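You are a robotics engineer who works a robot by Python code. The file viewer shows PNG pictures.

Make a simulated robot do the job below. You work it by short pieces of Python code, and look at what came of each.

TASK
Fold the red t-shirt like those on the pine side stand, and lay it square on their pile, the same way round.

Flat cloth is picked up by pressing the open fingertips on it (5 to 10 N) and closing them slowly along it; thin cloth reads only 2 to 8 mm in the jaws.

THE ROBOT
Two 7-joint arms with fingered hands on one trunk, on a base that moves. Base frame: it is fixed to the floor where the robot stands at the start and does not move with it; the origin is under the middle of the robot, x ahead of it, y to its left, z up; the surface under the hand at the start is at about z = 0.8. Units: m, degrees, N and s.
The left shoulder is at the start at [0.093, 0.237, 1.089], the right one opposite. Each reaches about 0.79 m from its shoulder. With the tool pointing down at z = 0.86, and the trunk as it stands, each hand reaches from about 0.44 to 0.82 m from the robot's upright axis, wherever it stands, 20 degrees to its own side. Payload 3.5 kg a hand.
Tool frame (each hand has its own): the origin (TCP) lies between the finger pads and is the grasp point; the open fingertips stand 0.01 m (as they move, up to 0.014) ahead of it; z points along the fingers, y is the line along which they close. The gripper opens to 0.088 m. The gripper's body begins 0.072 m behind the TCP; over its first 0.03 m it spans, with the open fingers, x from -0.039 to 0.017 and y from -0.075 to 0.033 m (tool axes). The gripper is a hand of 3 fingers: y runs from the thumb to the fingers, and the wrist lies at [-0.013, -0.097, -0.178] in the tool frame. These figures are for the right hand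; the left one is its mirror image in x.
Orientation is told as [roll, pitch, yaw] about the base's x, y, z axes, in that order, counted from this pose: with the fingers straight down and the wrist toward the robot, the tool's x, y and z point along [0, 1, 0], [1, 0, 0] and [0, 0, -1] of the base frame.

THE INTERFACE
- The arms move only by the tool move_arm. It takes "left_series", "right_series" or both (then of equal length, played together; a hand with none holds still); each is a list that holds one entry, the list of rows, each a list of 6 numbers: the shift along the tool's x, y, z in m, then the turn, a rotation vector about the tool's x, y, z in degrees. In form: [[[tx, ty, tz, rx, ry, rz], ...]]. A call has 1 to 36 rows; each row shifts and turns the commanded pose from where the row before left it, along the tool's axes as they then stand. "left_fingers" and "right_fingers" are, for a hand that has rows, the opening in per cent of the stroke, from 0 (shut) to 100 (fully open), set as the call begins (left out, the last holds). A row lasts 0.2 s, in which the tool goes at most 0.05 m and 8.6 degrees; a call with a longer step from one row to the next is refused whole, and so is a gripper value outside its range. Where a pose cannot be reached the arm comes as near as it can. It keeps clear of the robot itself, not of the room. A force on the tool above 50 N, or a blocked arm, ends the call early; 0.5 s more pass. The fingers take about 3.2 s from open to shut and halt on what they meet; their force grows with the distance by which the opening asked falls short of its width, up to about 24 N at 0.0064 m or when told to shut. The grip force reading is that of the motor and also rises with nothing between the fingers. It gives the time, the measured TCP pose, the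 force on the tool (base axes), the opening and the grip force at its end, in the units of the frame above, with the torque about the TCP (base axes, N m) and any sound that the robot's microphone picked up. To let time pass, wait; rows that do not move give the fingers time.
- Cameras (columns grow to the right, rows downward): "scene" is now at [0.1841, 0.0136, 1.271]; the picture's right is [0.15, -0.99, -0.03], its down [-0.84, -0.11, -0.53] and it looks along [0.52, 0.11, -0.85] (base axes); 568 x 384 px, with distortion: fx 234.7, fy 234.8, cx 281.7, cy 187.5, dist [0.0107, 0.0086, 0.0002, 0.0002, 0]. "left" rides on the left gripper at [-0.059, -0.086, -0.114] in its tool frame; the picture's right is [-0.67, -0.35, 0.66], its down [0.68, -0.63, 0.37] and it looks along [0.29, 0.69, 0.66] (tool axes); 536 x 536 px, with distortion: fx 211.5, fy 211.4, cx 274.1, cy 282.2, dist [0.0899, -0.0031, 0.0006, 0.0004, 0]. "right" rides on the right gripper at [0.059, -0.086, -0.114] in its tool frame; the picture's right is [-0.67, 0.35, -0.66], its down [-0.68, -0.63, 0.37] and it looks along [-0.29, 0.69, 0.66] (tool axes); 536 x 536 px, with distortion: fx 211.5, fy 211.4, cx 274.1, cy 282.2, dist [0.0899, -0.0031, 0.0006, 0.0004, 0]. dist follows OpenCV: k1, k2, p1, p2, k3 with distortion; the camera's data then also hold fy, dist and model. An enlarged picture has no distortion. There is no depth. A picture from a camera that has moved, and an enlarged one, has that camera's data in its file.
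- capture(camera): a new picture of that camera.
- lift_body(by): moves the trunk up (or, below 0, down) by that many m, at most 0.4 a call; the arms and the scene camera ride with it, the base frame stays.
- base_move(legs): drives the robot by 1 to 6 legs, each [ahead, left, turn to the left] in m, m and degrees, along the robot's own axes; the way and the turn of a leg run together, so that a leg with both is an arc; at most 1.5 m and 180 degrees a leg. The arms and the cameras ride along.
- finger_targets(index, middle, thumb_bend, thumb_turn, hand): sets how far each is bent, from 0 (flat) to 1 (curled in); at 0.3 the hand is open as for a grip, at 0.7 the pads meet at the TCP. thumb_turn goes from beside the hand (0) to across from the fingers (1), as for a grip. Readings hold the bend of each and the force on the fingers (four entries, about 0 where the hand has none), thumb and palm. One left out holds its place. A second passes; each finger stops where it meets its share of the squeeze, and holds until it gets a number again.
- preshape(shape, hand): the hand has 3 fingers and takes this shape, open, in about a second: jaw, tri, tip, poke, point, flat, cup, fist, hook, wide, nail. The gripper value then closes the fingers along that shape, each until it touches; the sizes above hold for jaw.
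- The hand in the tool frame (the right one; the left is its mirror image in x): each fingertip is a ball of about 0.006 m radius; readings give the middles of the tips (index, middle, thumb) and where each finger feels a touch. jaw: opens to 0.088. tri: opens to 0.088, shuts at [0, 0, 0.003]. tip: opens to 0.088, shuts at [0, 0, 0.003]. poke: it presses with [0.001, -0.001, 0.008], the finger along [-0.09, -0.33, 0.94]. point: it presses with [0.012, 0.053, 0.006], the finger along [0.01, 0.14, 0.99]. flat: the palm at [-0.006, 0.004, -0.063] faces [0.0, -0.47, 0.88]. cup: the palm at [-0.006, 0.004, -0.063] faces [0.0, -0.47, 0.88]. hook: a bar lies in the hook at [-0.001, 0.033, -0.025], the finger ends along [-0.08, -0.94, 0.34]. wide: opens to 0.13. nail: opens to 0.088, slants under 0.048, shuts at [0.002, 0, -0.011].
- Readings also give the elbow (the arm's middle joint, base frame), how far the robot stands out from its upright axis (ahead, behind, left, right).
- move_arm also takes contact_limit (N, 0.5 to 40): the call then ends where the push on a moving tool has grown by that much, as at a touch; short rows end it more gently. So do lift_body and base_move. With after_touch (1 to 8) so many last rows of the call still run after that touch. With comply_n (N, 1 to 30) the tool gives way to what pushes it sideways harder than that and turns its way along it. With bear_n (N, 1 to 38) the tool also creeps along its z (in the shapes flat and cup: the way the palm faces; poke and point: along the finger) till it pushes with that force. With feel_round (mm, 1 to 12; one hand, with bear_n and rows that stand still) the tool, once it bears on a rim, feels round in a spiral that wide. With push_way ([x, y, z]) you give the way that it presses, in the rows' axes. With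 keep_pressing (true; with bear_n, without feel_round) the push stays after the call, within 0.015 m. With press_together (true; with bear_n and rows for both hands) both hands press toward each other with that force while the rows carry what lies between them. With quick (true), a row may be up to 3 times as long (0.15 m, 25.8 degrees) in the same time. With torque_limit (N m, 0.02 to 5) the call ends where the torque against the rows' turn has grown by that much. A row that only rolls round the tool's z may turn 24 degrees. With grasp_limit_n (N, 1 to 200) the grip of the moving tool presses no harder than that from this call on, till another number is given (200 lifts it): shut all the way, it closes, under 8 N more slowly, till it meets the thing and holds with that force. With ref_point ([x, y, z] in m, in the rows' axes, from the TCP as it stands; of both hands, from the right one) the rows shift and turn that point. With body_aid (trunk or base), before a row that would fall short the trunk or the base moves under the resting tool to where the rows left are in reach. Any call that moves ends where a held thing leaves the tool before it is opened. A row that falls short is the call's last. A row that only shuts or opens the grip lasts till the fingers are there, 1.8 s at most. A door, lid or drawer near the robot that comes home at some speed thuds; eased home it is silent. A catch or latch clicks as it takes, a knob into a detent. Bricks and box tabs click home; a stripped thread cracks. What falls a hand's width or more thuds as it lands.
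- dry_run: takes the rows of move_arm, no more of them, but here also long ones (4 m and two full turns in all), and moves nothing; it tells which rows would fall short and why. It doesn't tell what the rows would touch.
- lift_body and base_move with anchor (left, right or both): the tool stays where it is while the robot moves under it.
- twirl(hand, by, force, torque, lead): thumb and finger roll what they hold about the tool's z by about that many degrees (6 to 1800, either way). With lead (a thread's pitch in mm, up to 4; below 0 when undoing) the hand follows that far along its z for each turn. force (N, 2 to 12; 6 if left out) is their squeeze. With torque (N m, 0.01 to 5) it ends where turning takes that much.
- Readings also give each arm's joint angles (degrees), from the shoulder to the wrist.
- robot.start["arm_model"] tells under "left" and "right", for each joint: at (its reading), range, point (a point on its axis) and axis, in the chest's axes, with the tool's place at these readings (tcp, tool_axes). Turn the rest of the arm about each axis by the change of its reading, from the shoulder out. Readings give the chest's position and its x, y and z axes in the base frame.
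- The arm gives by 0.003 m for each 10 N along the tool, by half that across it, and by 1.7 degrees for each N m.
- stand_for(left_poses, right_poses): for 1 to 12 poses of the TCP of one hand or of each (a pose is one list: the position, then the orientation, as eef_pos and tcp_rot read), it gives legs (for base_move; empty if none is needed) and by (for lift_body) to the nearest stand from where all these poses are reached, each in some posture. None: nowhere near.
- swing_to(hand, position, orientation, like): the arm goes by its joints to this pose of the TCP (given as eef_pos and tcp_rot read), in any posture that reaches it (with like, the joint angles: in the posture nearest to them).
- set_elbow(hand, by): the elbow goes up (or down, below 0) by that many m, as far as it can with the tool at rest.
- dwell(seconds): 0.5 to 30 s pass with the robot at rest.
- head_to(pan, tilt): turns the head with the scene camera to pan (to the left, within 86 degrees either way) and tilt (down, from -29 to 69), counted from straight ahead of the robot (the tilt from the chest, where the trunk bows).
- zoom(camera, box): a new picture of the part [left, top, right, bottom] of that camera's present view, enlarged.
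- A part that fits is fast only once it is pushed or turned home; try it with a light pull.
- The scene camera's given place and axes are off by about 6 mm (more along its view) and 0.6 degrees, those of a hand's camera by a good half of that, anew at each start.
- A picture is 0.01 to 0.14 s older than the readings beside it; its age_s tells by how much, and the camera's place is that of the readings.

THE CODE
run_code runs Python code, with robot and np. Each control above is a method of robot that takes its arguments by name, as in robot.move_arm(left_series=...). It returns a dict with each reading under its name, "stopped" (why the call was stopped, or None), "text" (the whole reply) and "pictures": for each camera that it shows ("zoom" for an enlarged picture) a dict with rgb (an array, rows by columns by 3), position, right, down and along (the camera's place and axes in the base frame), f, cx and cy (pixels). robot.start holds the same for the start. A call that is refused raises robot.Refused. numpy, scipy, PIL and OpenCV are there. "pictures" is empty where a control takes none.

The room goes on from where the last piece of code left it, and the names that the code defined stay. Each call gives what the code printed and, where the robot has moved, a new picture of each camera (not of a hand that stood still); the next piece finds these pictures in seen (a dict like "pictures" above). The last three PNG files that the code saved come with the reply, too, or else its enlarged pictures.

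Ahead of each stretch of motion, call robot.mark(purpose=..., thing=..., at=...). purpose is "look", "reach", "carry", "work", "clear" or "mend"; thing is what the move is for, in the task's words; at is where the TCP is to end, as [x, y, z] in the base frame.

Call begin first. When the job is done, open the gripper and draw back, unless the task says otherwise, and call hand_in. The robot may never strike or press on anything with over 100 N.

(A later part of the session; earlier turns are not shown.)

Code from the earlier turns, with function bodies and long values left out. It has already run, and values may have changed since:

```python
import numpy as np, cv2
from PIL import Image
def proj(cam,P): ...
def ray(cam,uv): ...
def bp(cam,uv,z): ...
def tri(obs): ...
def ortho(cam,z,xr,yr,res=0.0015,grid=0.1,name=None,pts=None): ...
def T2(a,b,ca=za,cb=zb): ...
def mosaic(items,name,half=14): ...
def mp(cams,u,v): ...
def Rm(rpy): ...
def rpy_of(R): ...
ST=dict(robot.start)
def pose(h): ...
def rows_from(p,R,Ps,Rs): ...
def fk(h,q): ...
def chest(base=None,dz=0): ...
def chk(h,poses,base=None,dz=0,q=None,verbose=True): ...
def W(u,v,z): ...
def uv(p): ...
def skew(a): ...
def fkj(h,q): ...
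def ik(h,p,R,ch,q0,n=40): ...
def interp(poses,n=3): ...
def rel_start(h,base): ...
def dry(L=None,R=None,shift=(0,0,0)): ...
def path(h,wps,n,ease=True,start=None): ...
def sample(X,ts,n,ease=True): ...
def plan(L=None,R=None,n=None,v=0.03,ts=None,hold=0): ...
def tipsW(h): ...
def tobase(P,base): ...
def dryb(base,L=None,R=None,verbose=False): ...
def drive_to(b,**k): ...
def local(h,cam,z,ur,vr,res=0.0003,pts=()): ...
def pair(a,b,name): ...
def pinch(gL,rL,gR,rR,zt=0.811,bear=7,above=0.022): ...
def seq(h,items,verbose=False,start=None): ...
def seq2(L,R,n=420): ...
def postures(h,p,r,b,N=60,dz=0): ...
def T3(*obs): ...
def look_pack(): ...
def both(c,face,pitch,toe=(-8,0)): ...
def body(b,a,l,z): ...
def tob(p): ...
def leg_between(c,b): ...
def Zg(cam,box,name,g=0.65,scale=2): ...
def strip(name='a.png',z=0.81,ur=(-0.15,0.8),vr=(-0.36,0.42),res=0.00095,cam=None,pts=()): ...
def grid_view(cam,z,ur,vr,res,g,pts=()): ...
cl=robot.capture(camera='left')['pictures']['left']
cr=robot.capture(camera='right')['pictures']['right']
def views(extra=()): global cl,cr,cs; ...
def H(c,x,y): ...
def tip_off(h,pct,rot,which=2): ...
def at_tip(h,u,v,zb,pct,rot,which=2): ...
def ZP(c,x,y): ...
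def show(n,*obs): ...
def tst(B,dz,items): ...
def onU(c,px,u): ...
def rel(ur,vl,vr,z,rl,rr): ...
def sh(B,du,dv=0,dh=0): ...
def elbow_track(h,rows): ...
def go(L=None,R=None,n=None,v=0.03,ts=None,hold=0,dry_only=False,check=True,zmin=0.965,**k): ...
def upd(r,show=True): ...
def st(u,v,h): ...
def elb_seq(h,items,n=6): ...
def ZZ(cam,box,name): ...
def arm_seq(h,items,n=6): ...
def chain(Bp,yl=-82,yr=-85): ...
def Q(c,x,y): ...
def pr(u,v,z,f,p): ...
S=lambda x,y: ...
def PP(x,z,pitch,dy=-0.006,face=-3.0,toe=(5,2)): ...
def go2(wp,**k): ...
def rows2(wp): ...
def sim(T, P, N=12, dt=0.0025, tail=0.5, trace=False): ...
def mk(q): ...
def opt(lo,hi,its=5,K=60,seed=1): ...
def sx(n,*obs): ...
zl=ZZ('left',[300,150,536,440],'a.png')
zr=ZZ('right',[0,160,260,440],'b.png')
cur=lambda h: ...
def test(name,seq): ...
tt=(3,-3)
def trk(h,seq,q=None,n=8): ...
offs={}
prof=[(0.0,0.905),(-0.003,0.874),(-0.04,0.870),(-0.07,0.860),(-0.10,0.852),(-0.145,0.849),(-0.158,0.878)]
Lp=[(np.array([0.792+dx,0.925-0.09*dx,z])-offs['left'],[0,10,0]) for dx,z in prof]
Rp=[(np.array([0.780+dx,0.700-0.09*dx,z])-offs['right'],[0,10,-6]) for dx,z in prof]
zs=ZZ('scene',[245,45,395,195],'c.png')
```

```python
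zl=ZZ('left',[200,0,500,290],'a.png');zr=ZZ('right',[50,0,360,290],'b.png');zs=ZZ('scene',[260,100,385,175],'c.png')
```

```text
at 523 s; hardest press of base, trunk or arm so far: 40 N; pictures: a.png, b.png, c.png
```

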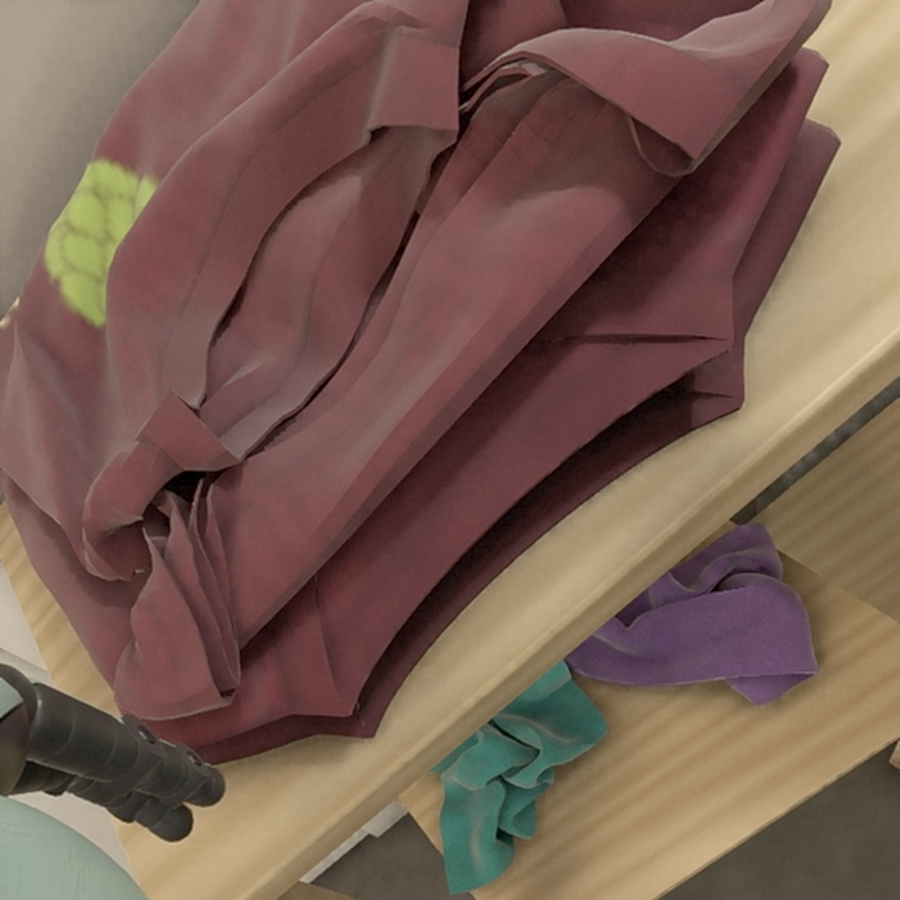

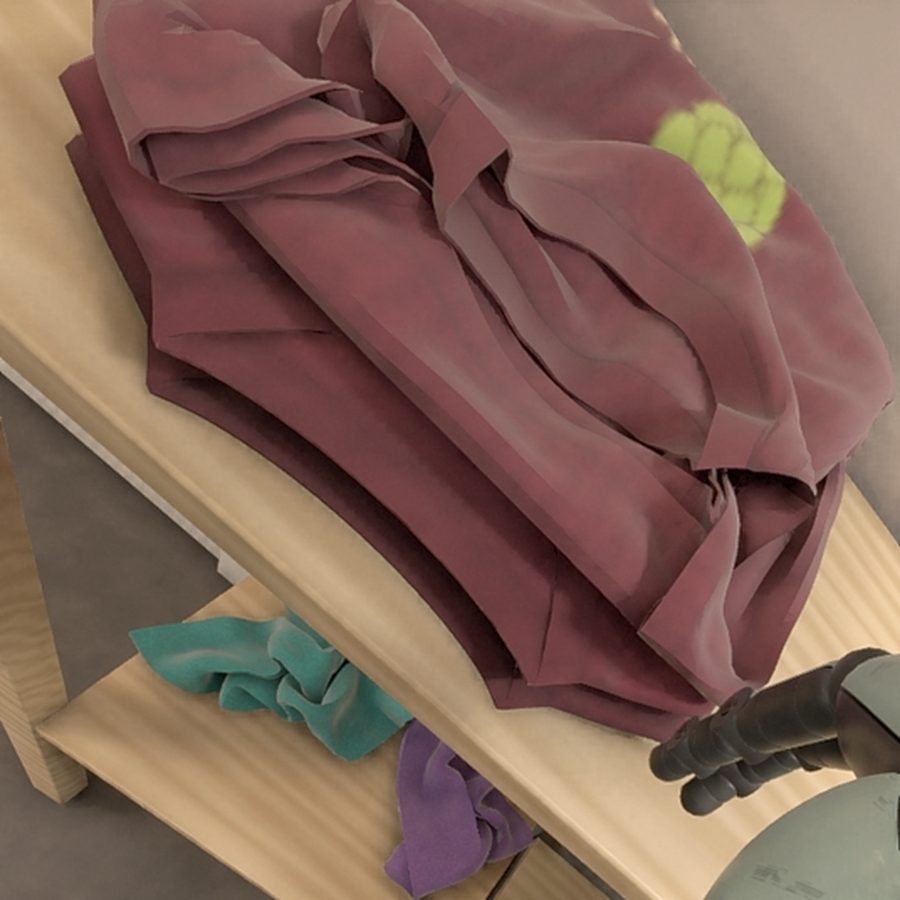

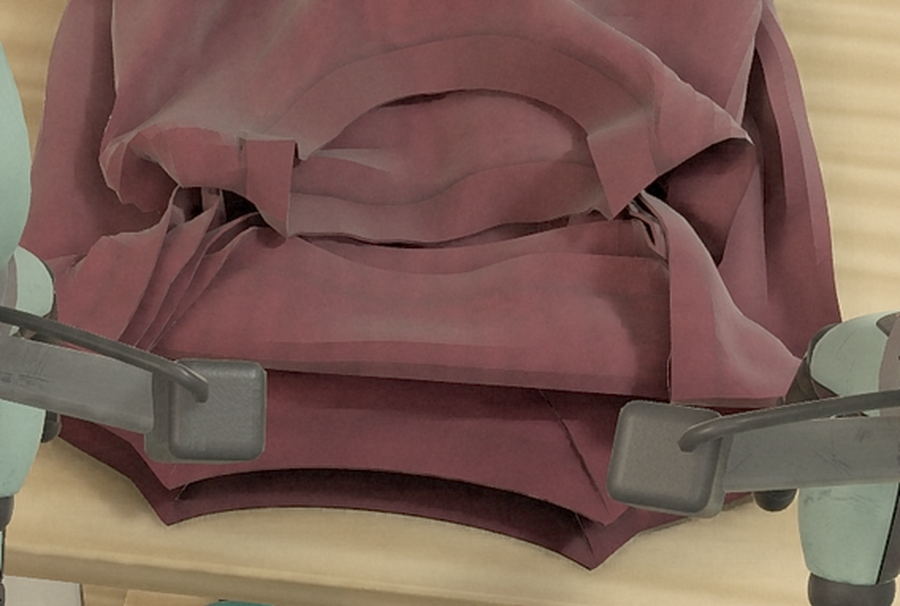

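```python
sx('L neck band corner',Q(zs,287,235),Q(zl,240,462),Q(zr,440,222))
sx('L neck pt',Q(zs,296,141),Q(zl,172,393),Q(zr,508,148))
sx('R neck',Q(zs,611,219),Q(zl,457,131),Q(zr,695,469))
sx('L ear corner',Q(zl,237,697),Q(zr,130,135));sx('R ear corner',Q(zl,692,160),Q(zr,638,634),Q(zs,672,400))
sx('L apex',Q(zl,205,483),Q(zr,410,135),Q(zs,222,192));sx('R apex',Q(zl,520,50),Q(zr,728,485),Q(zs,655,200))
sx('R shoulder',Q(zr,815,487),Q(zs,752,140))
def curve(c1,p1,c2,poly):
    # point p1 of c1 against a polyline seen in c2: best height
    best=None;poly=np.array([Q(c2,*q)[1] for q in poly])
    for z in np.arange(0.83,0.92,0.0005):
        X=bp(*Q(c1,*p1),z);q=proj(c2,X[None])[0]
        d=min(np.linalg.norm(a+np.clip((q-a)@(b_-a)/((b_-a)@(b_-a)),0,1)*(b_-a)-q) for a,b_ in zip(poly[:-1],poly[1:]))
        if best is None or d<best[0]: best=(d,X)
    return np.round(best[1],3),round(best[0],1)
neck=[(445,235),(490,305),(540,372),(590,415),(650,445),(690,462)]
for p in ((330,238),(400,243),(470,236),(540,218)): print('back neck edge',curve(zs,p,zr,neck))
hem=[(440,235),(470,300),(510,370),(560,420),(620,455),(700,520)]
for p in ((350,262),(420,272),(480,268),(560,253)): print('hem top edge',curve(zs,p,zr,hem))
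cr_=[(228,205),(330,330),(440,445),(555,548),(640,625)]
for p in ((300,364),(420,372),(540,388)): print('crest low silhouette',curve(zs,p,zr,cr_))
```

```text
L neck band corner [0.723 0.866 0.878] [[9.6, -6.4], [-0.6, 5.9], [-6.0, -1.8]]
L neck pt [0.745 0.865 0.898] [[9.5, -6.7], [1.5, 6.1], [-6.2, -4.5]]
R neck [0.722 0.765 0.89 ] [[9.1, -5.2], [4.5, 3.0], [-6.1, -5.9]]
L ear corner [0.67  0.916 0.866] [[-2.5, -2.7], [-3.1, 3.6]]
R ear corner [0.667 0.746 0.87 ] [[6.8, 5.1], [-6.0, -5.4], [9.2, -6.9]]
L apex [0.729 0.884 0.884] [[-12.5, 7.5], [-5.7, 1.5], [17.6, 1.2]]
R apex [0.711 0.755 0.902] [[-5.9, -1.1], [-4.8, -4.6], [9.8, 4.4]]
R shoulder [0.724 0.732 0.917] [[-1.7, -2.1], [3.3, 0.2]]
back neck edge (array([0.709, 0.857, 0.885]), np.float64(3.7))
back neck edge (array([0.72 , 0.834, 0.874]), np.float64(0.1))
back neck edge (array([0.743, 0.809, 0.857]), np.float64(0.1))
back neck edge (array([0.75 , 0.786, 0.859]), np.float64(0.1))
hem top edge (array([0.686, 0.851, 0.899]), np.float64(8.9))
hem top edge (array([0.7  , 0.828, 0.881]), np.float64(0.0))
hem top edge (array([0.721, 0.807, 0.864]), np.float64(0.1))
hem top edge (array([0.72 , 0.782, 0.872]), np.float64(0.0))
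crest low silhouette (array([0.69 , 0.864, 0.848]), np.float64(0.0))
crest low silhouette (array([0.698, 0.824, 0.837]), np.float64(0.0))
crest low silhouette (array([0.64 , 0.795, 0.898]), np.float64(0.0))
at 523 s; hardest press of base, trunk or arm so far: 40 N; pictures: none, as the robot has not moved
```

```python
TIPS={h:np.array(ST[h+'_fingertips']) for h in ('left','right')}
def ft(h,x,y,zb,rot):
    T_=TIPS[h]@Rm(rot).T;o=T_[:2].mean(0);o[2]=T_[:2,2].min()-0.006
    return (np.array([x,y,zb])-o,rot)
rl,rr=[0,10,-25],[0,10,18]
robot.mark(purpose='reach',thing='red t-shirt: middle of the curled hem',at=ft('left',0.73,0.857,0.89,rl)[0].tolist())
r=go(L=[ft('left',0.665,0.91,0.915,[0,10,-10]),ft('left',0.715,0.868,0.915,[0,10,-22]),ft('left',0.728,0.853,0.89,rl)],R=[ft('right',0.655,0.73,0.915,[0,10,3]),ft('right',0.712,0.77,0.92,[0,10,15]),ft('right',0.726,0.783,0.89,rr)],v=0.016,zmin=0.93)
views();zl=ZZ('left',[200,150,450,400],'a.png');zr=ZZ('right',[90,150,340,400],'b.png');zs=ZZ('scene',[260,95,385,175],'c.png')
```

```text
elbow left now [0.493, 1.225, 1.011] lowest [0.507 1.135 0.97 ] end [0.507 1.135 0.97 ]
  elbow right now [0.444, 0.435, 1.075] lowest [0.477 0.498 1.039] end [0.477 0.498 1.039]
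t 526.1 stopped None base [0.1251, 0.8625, -3.5]
  left [0.6842, 0.8713, 0.9085] [0.1, 9.9, -25.0] F [-0.7, -0.5, 0.9] w 0.083 gf 0.2 ff [0.1, 0.1, 0.0, 0.1, 0.0, 0.0]
  right [0.6802, 0.77, 0.9097] [-0.1, 10.0, 17.8] F [0.5, -0.4, 0.5] w 0.0858 gf 0.0 ff [0.0, 0.0, 0.0, 0.1, 0.1, 0.1]
  elbows [0.506, 1.134, 0.968] [0.476, 0.497, 1.042]
at 526 s; hardest press of base, trunk or arm so far: 40 N; pictures: scene, right, left, a.png, b.png, c.png
```

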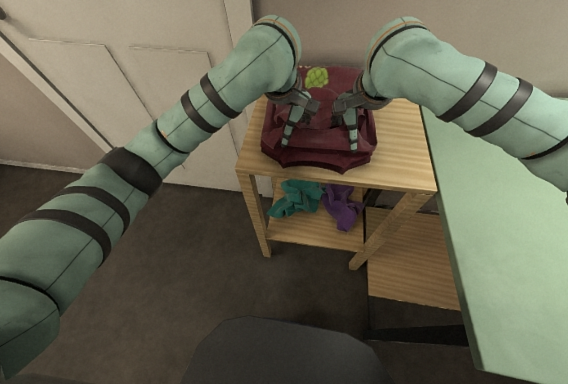

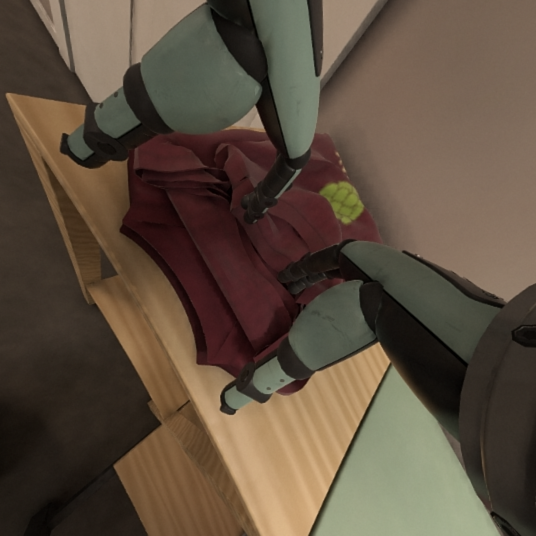

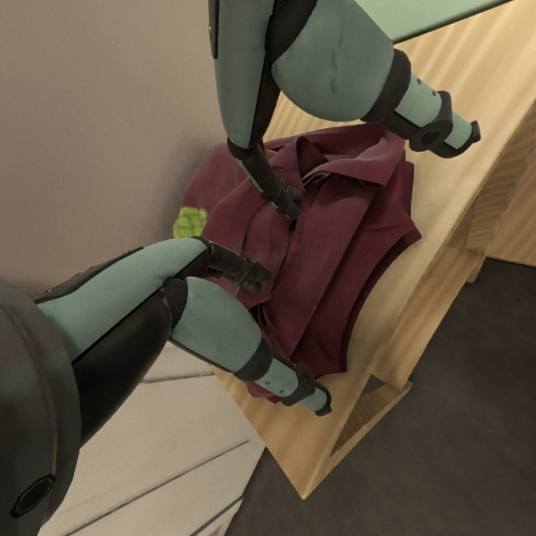

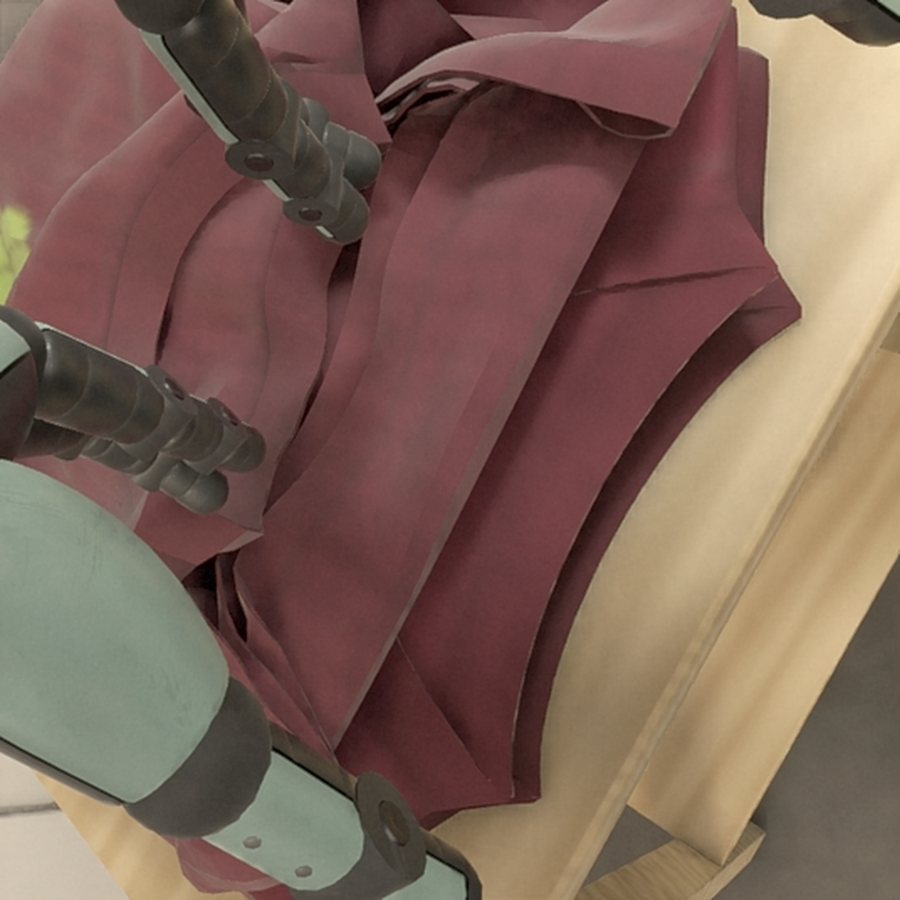

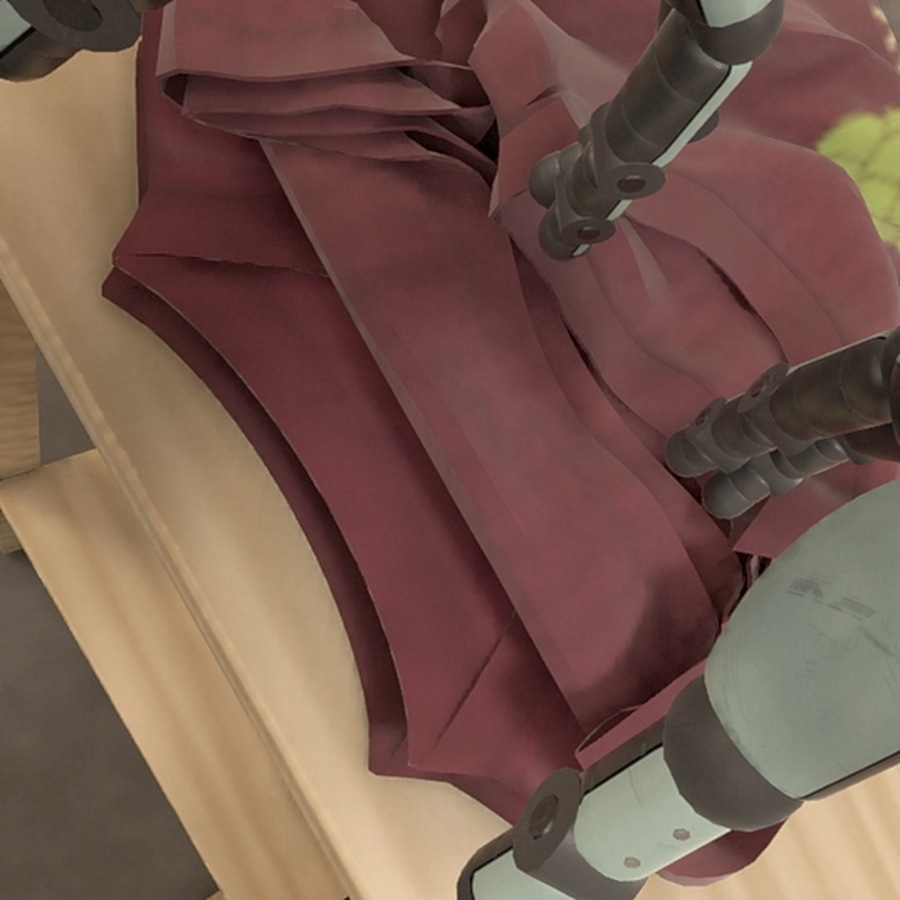

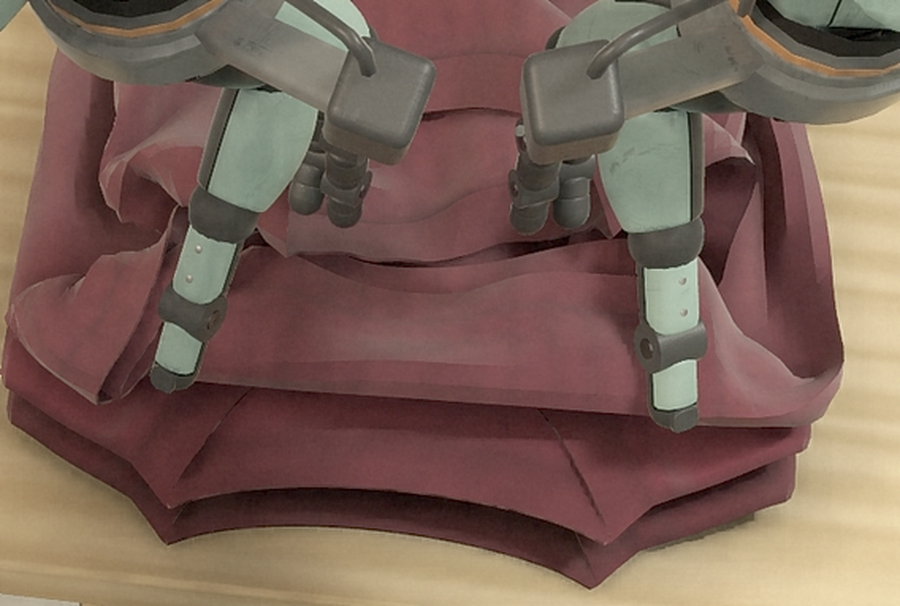

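```python
def mark_(c,name,P3):
    im=np.array(Image.open(name))
    for X,col in P3:
        q=proj(c,np.array([X]))[0];q=(q+.5)*c['s']-.5;cv2.circle(im,(int(q[0]),int(q[1])),4,col,-1)
    Image.fromarray(im).save(name)
P3=[]
for h in ('left','right'):
    for t in tipsW(h)[:2]:
        P3+=[(t,(0,255,255))]+[(np.r_[t[:2],z],c) for z,c in ((0.875,(255,255,0)),(0.862,(0,255,0)))]
for c,n in ((zl,'a.png'),(zr,'b.png'),(zs,'c.png')): mark_(c,n,P3)
sx('L band corner',Q(zl,261,533),Q(zr,492,214));sx('R neck',Q(zl,388,140),Q(zr,734,552))
sx('L ear',Q(zr,158,74),Q(zs,98,402));sx('R ear',Q(zl,674,130),Q(zr,575,757))
sx('pile R neck',Q(zl,778,270),Q(zr,411,768));sx('pile L neck',Q(zl,512,797),Q(zr,114,258))
```

```text
L band corner [0.729 0.864 0.877] [[-1.0, -0.4], [-1.0, 0.6]]
R neck [0.74  0.757 0.881] [[0.6, 0.2], [0.5, -0.4]]
L ear [0.687 0.932 0.84 ] [[-2.0, 4.7], [-1.9, -3.4]]
R ear [0.678 0.738 0.862] [[-0.7, -0.2], [-0.7, 0.4]]
pile R neck [0.653 0.754 0.833] [[-0.9, -0.2], [-0.8, 0.5]]
pile L neck [0.659 0.898 0.828] [[-2.0, -1.2], [-2.3, 0.8]]
at 526 s; hardest press of base, trunk or arm so far: 40 N; pictures: a.png, b.png, c.png
```

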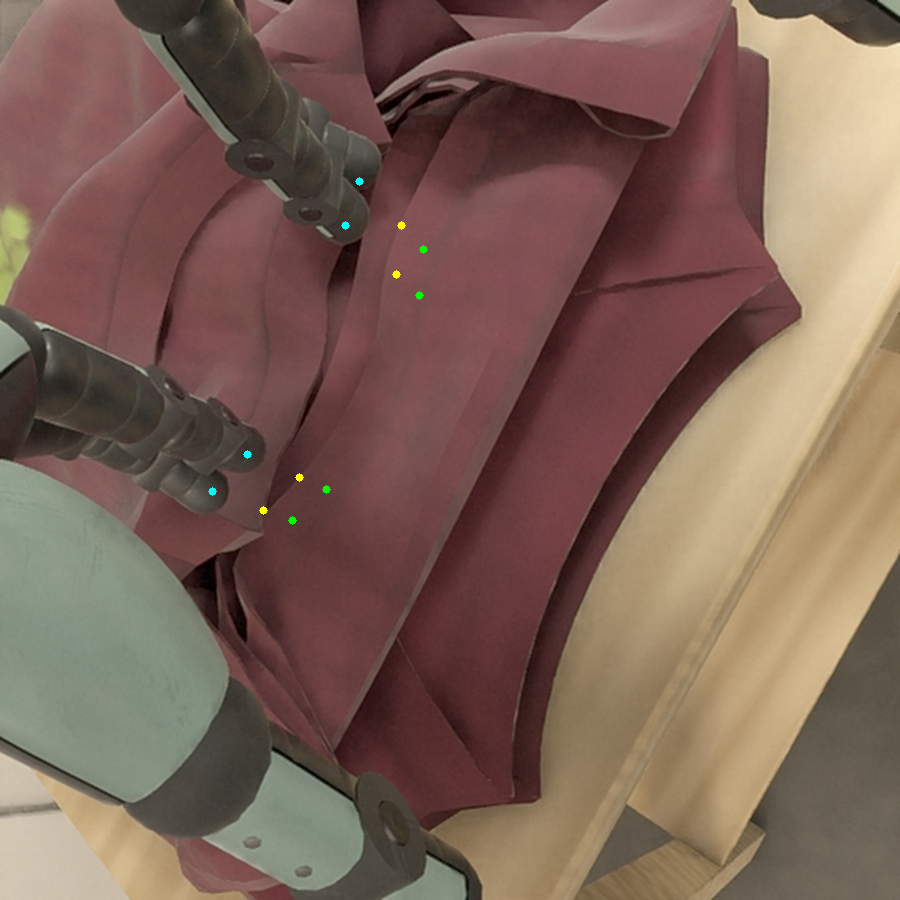

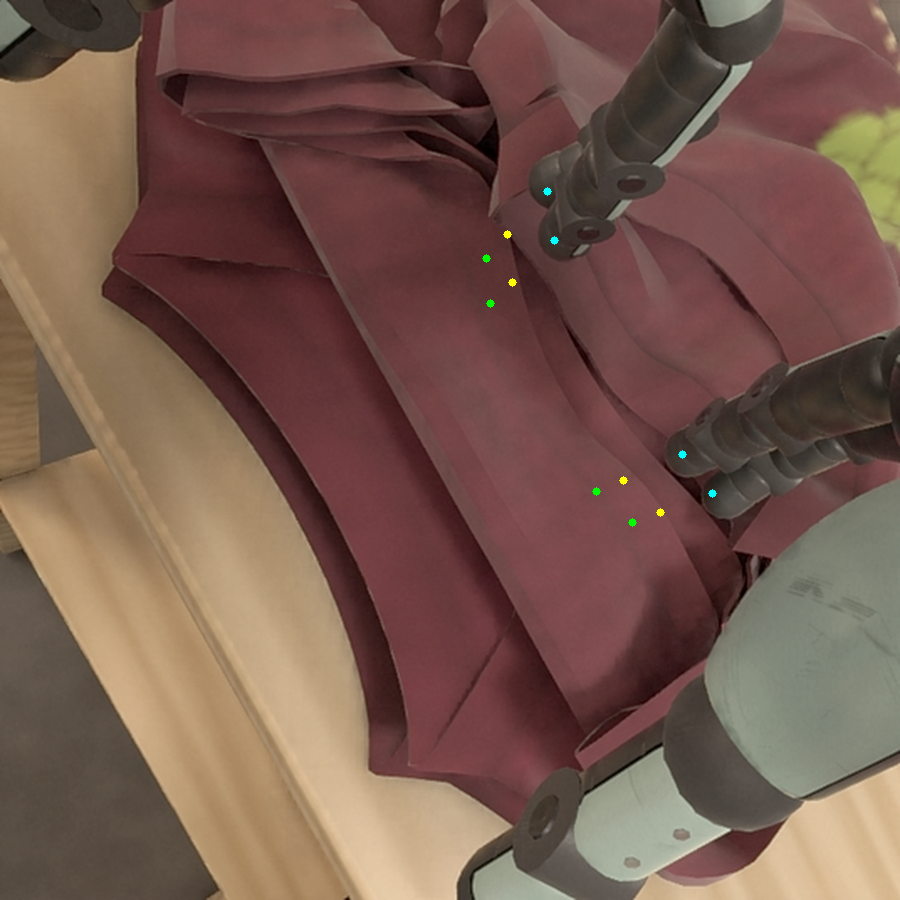

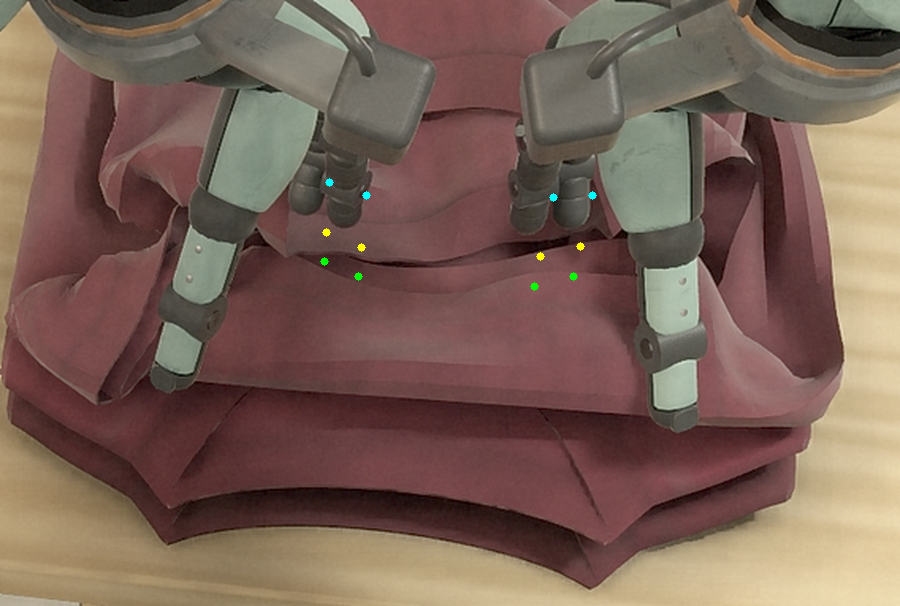

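```python
prof=[(0.0,0,0.885),(0.0,0,0.859),(-0.04,0.004,0.853),(-0.075,0.018,0.848),(-0.10,0.045,0.847),(-0.112,0.055,0.875)]
Lp=[ft('left',0.739+dx,0.845+dy-0.06*dx,z,rl) for dx,dy,z in prof]
Rp=[ft('right',0.740+dx,0.781-dy-0.06*dx,z,rr) for dx,dy,z in prof]
robot.mark(purpose='work',thing='red t-shirt: smooth out the curled hem',at=Lp[-1][0].tolist())
r=go(L=Lp,R=Rp,v=0.011,zmin=0.92)
views();zs=ZZ('scene',[245,45,395,195],'c.png')
```

```text
elbow left now [0.506, 1.134, 0.968] lowest [0.467 1.193 0.927] end [0.473 1.212 0.951]
  elbow right now [0.476, 0.497, 1.042] lowest [0.452 0.462 1.014] end [0.428 0.421 1.038]
t 530.5 stopped None base [0.125, 0.8625, -3.5]
  left [0.582, 0.9256, 0.8939] [-0.2, 10.2, -25.0] F [0.1, -0.8, -2.6] w 0.083 gf 0.0 ff [0.0, 0.1, 0.0, 0.0, 0.0, 0.0]
  right [0.5814, 0.7208, 0.8938] [0.5, 10.0, 18.4] F [0.4, -1.0, -0.1] w 0.0858 gf 0.1 ff [0.1, 0.0, 0.0, 0.0, 0.0, 0.0]
  elbows [0.473, 1.214, 0.954] [0.426, 0.421, 1.039]
at 530 s; hardest press of base, trunk or arm so far: 40 N; pictures: scene, right, left, s.png, h.png, c.png
```

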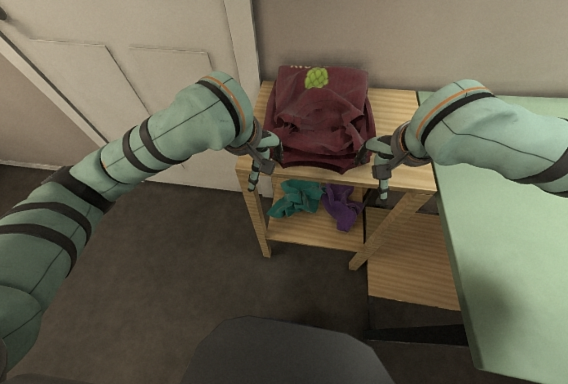

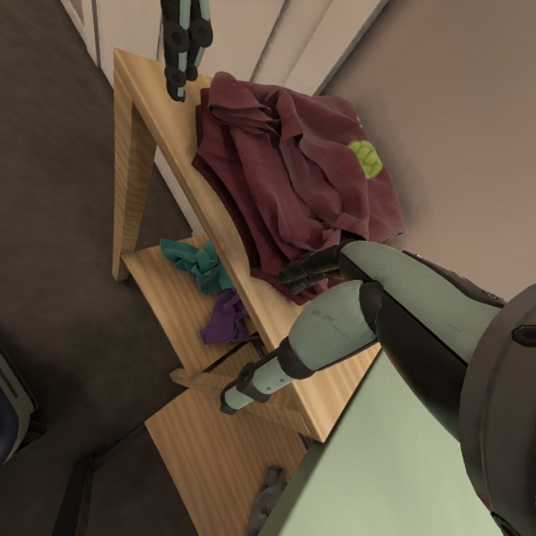

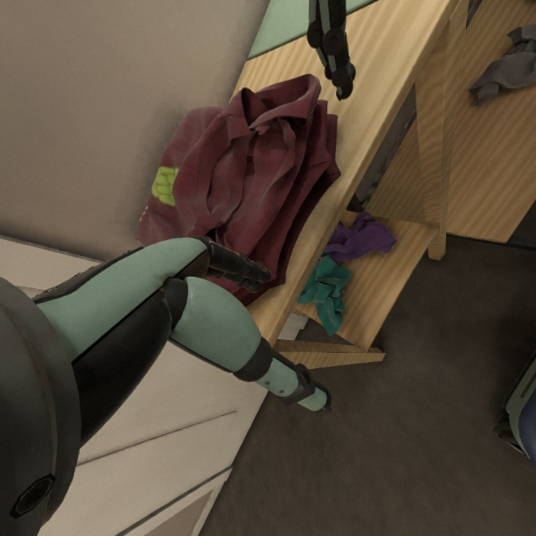

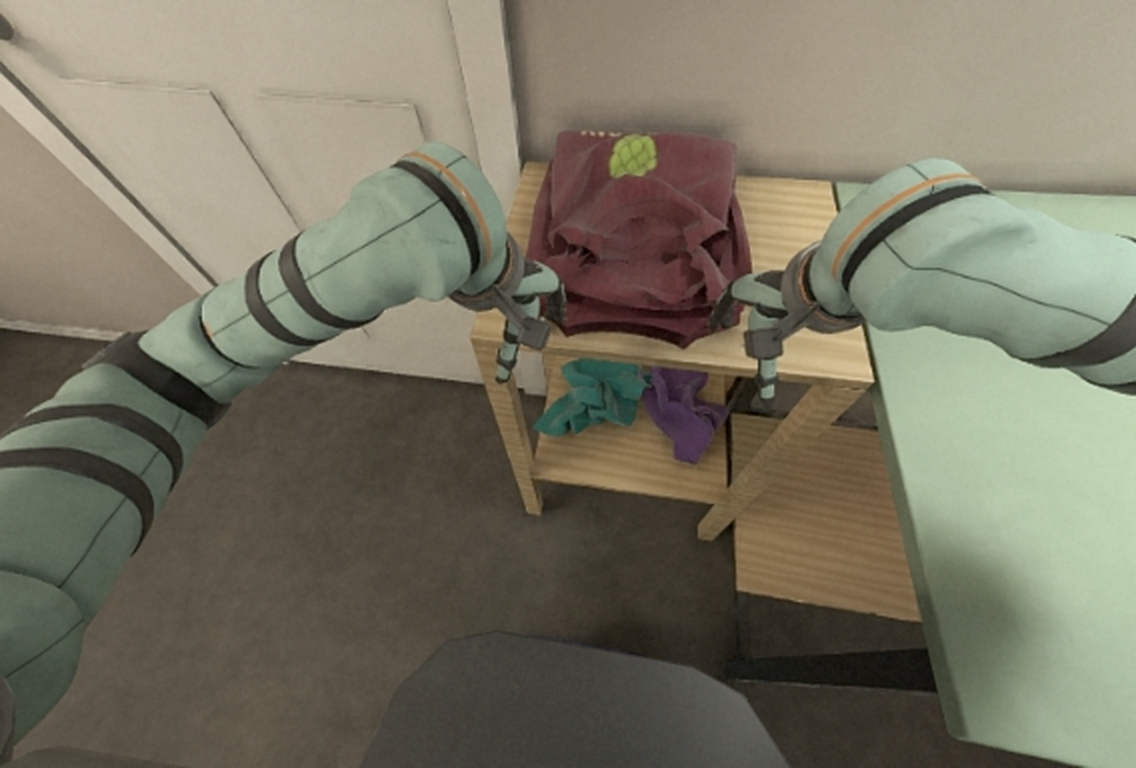

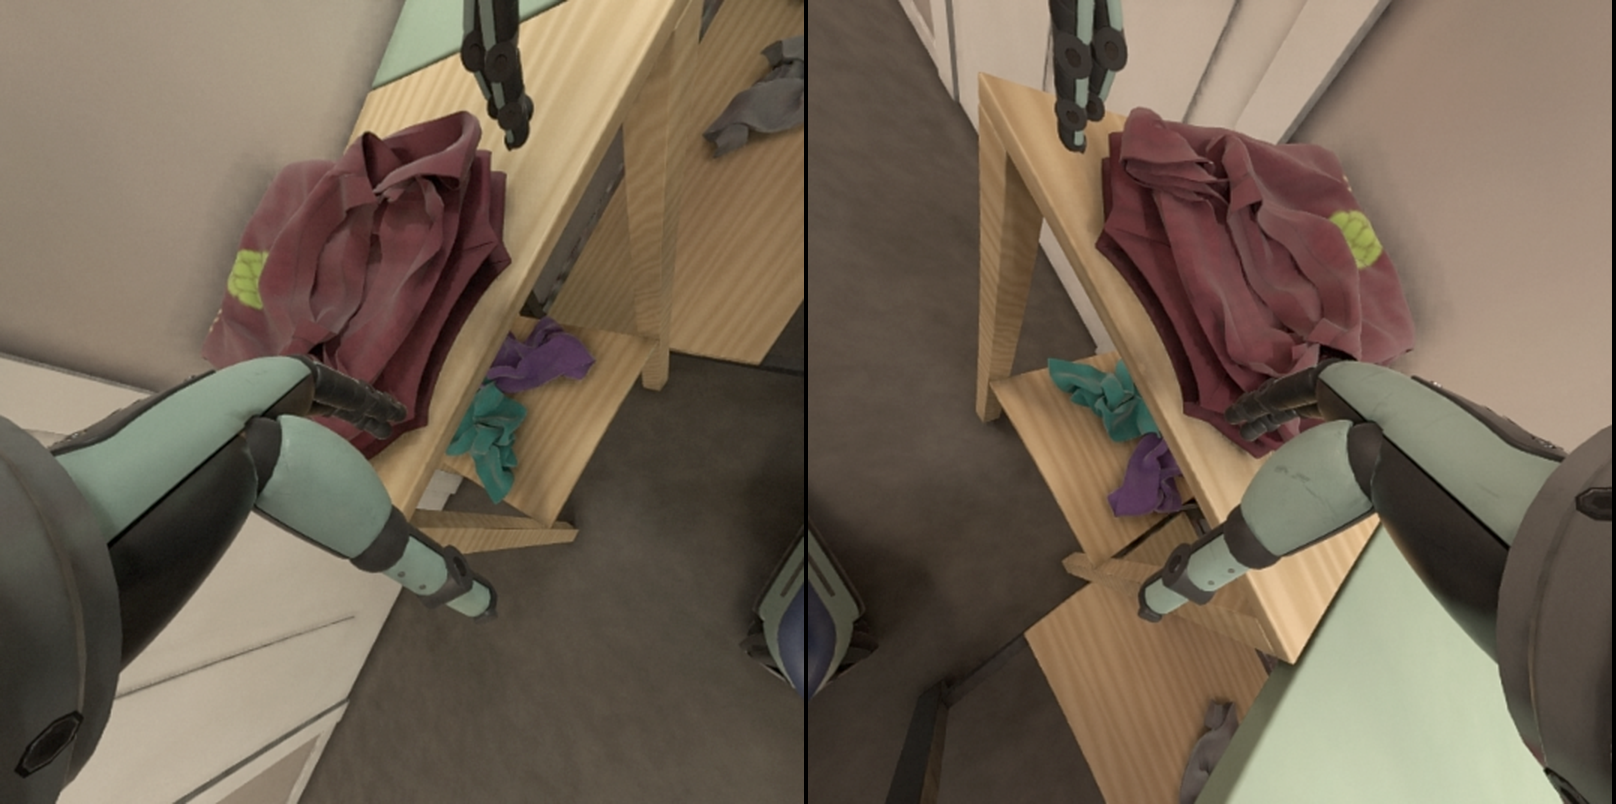

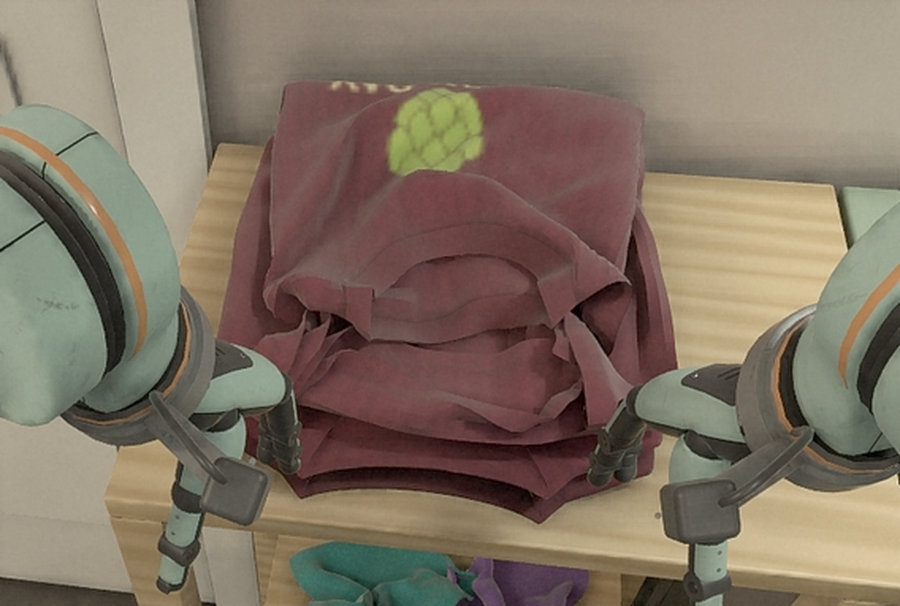

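```python
zl=ZZ('left',[210,60,350,200],'a.png');zr=ZZ('right',[180,55,320,195],'b.png');zs=ZZ('scene',[260,100,385,175],'c.png')
```

```text
at 530 s; hardest press of base, trunk or arm so far: 40 N; pictures: a.png, b.png, c.png
```

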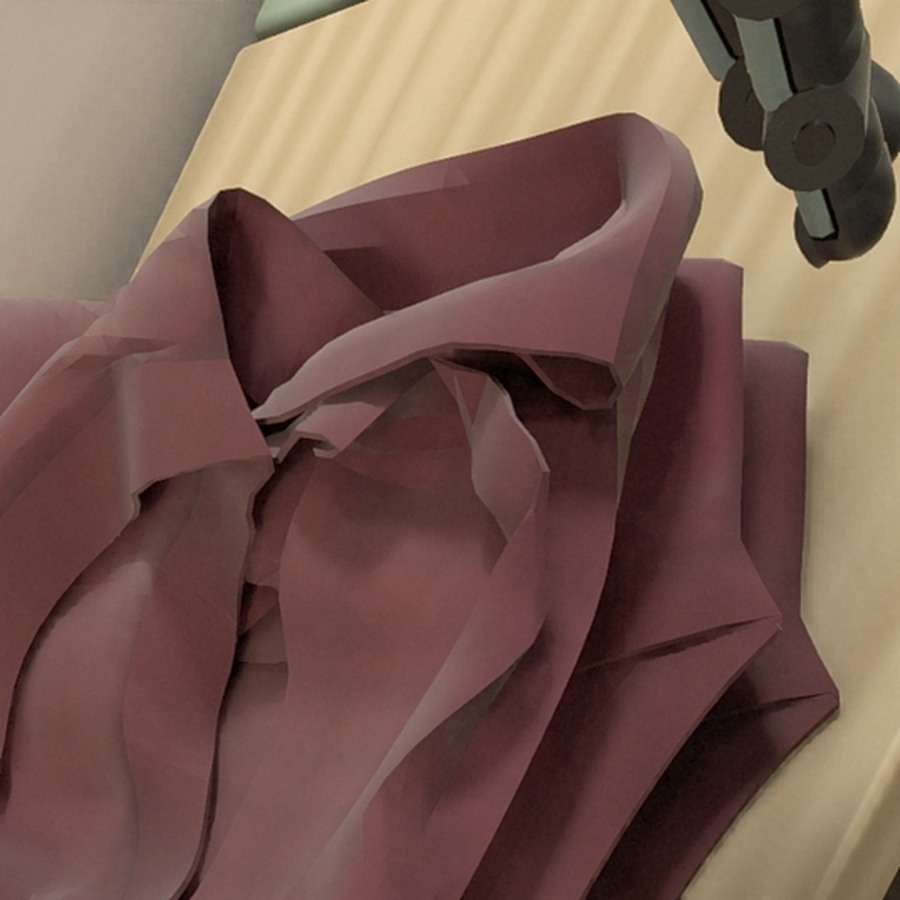

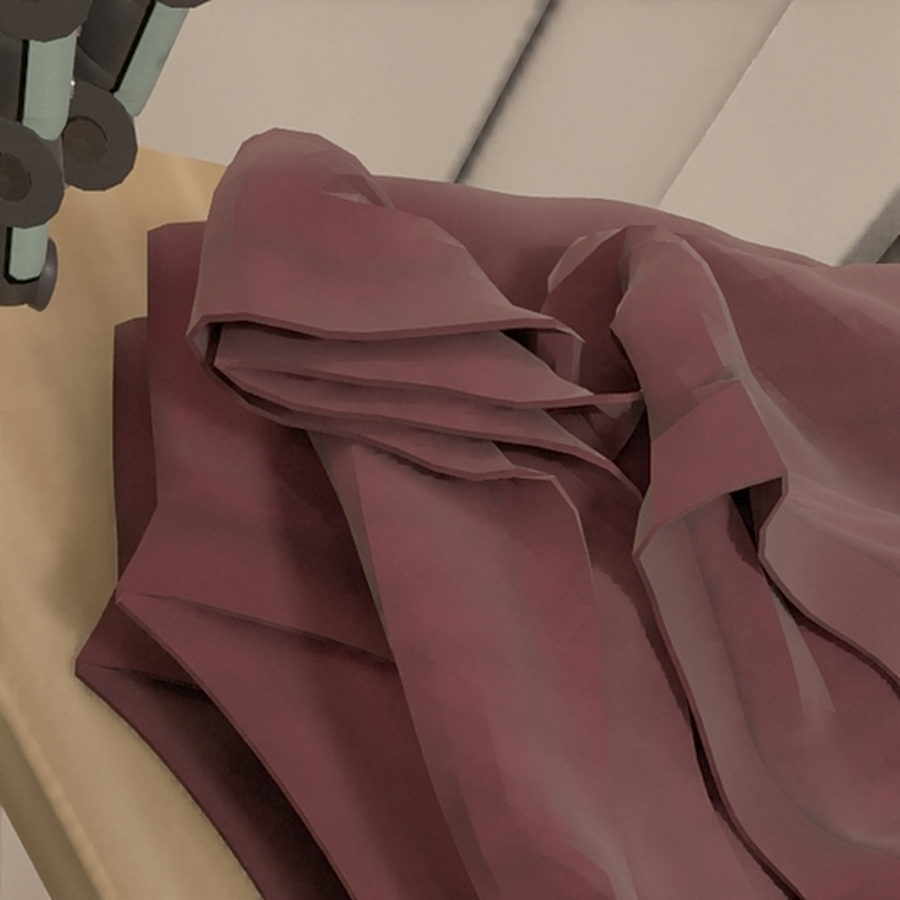

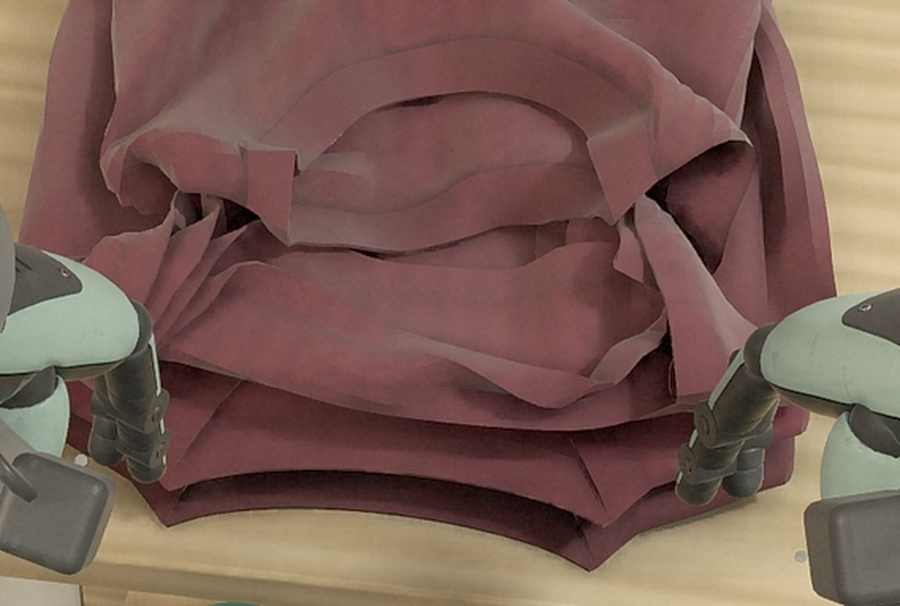

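```python
zl0,zr0=zl,zr
robot.mark(purpose='reach',thing='red t-shirt: dog-eared hem corners',at=[0.65,0.92,0.875])
L=[([0.615,0.922,0.905],[0,-25,-12]),([0.648,0.921,0.878],[0,-56,-3])];R=[([0.612,0.73,0.905],[0,-25,6]),([0.645,0.736,0.878],[0,-56,-3])]
r=go(L=L,R=R,v=0.02,zmin=0.86,dry_only=True)
b=ST['robot x, y, heading'];arm_seq('right',[(b,)+w for w in R]+[(b,[0.69,0.735,0.861],[0,-56,-3]),(b,[0.66,0.698,0.87],[0,-35,40])]);arm_seq('left',[(b,)+w for w in L]+[(b,[0.69,0.92,0.861],[0,-56,-3]),(b,[0.672,0.945,0.87],[0,-35,-45])])
```

```text
elbow left now [0.473, 1.214, 0.954] lowest [0.397 1.226 0.874] end [0.397 1.226 0.874]
  elbow right now [0.426, 0.421, 1.039] lowest [0.386 0.453 0.915] end [0.386 0.453 0.915]
DRY 14 rows:  every row is in reach
left fingertips at the last pose, as now bent (base frame): [[0.676, 0.914, 0.918], [0.679, 0.928, 0.918], [0.621, 0.922, 0.836]]
right fingertips at the last pose, as now bent (base frame): [[0.674, 0.739, 0.918], [0.675, 0.725, 0.917], [0.618, 0.737, 0.836]]
   right [0, -25, 6] elbow [0.402 0.421 0.976] wrist [0.451 0.7   1.025] cam [0.48  0.775 0.972] err 0.0 0.0 [60, 53, -54, 137, 44, -105, 108]
   right [0, -56, -3] elbow [0.385 0.453 0.914] wrist [0.443 0.734 0.897] cam [0.506 0.802 0.87 ] err 0.0 0.0 [52, 43, -70, 123, -11, -104, 122]
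   right [0, -56, -3] elbow [0.402 0.462 0.924] wrist [0.488 0.733 0.88 ] cam [0.551 0.801 0.853] err 0.2 0.0 [56, 42, -71, 113, -12, -96, 125]
   right [0, -35, 40] elbow [0.369 0.366 1.081] wrist [0.529 0.572 0.96 ] cam [0.518 0.656 0.914] err 0.0 0.0 [75, 75, -84, 118, -22, -21, 117]
   left [0, -25, -12] elbow [0.421 1.219 0.89 ] wrist [0.458 0.968 1.025] cam [0.479 0.891 0.972] err 0.0 0.0 [46, 37, -40, 137, 40, -114, 94]
   left [0, -56, -3] elbow [0.395 1.226 0.872] wrist [0.447 0.944 0.897] cam [0.503 0.87  0.87 ] err 0.0 0.0 [41, 38, -60, 124, -19, -96, 110]
   left [0, -56, -3] elbow [0.412 1.22  0.882] wrist [0.489 0.943 0.88 ] cam [0.545 0.869 0.853] err 0.1 0.0 [45, 38, -60, 115, -20, -90, 113]
   left [0, -35, -45] elbow [0.424 1.322 1.052] wrist [0.553 1.082 0.96 ] cam [0.534 0.999 0.914] err 0.0 0.0 [66, 72, -73, 119, -4, -25, 97]
at 530 s; hardest press of base, trunk or arm so far: 40 N; pictures: scene
```

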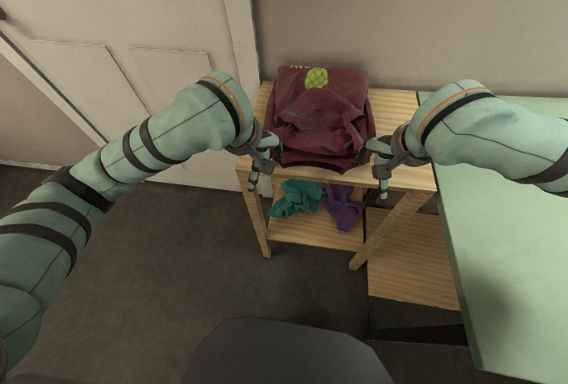

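```python
r=upd(robot.set_elbow(hand='right',by=0.05),False);print(ST['right_elbow'])
r=go(L=L,R=R,v=0.02,zmin=0.86,left_fingers=36,right_fingers=36)
views();zl=ZZ('left',[220,220,460,460],'a.png');zr=ZZ('right',[80,220,320,460],'b.png')
```

```text
[0.427, 0.416, 1.084]
  elbow left now [0.473, 1.213, 0.954] lowest [0.396 1.226 0.874] end [0.396 1.226 0.874]
  elbow right now [0.427, 0.416, 1.084] lowest [0.409 0.453 0.945] end [0.409 0.453 0.945]
t 534.6 stopped None base [0.125, 0.8625, -3.5]
  left [0.6476, 0.9207, 0.8781] [-0.2, -56.1, -3.0] F [-0.7, 0.3, -0.5] w 0.0322 gf 0.1 ff [0.0, 0.0, 0.0, 0.1, 0.1, 0.0]
  right [0.6459, 0.735, 0.8777] [0.1, -55.9, -3.3] F [-0.5, 1.2, -0.2] w 0.0317 gf 0.1 ff [0.1, 0.0, 0.0, 0.1, 0.0, 0.0]
  elbows [0.398, 1.227, 0.874] [0.411, 0.452, 0.947]
at 535 s; hardest press of base, trunk or arm so far: 40 N; pictures: scene, right, left, h.png, a.png, b.png
```

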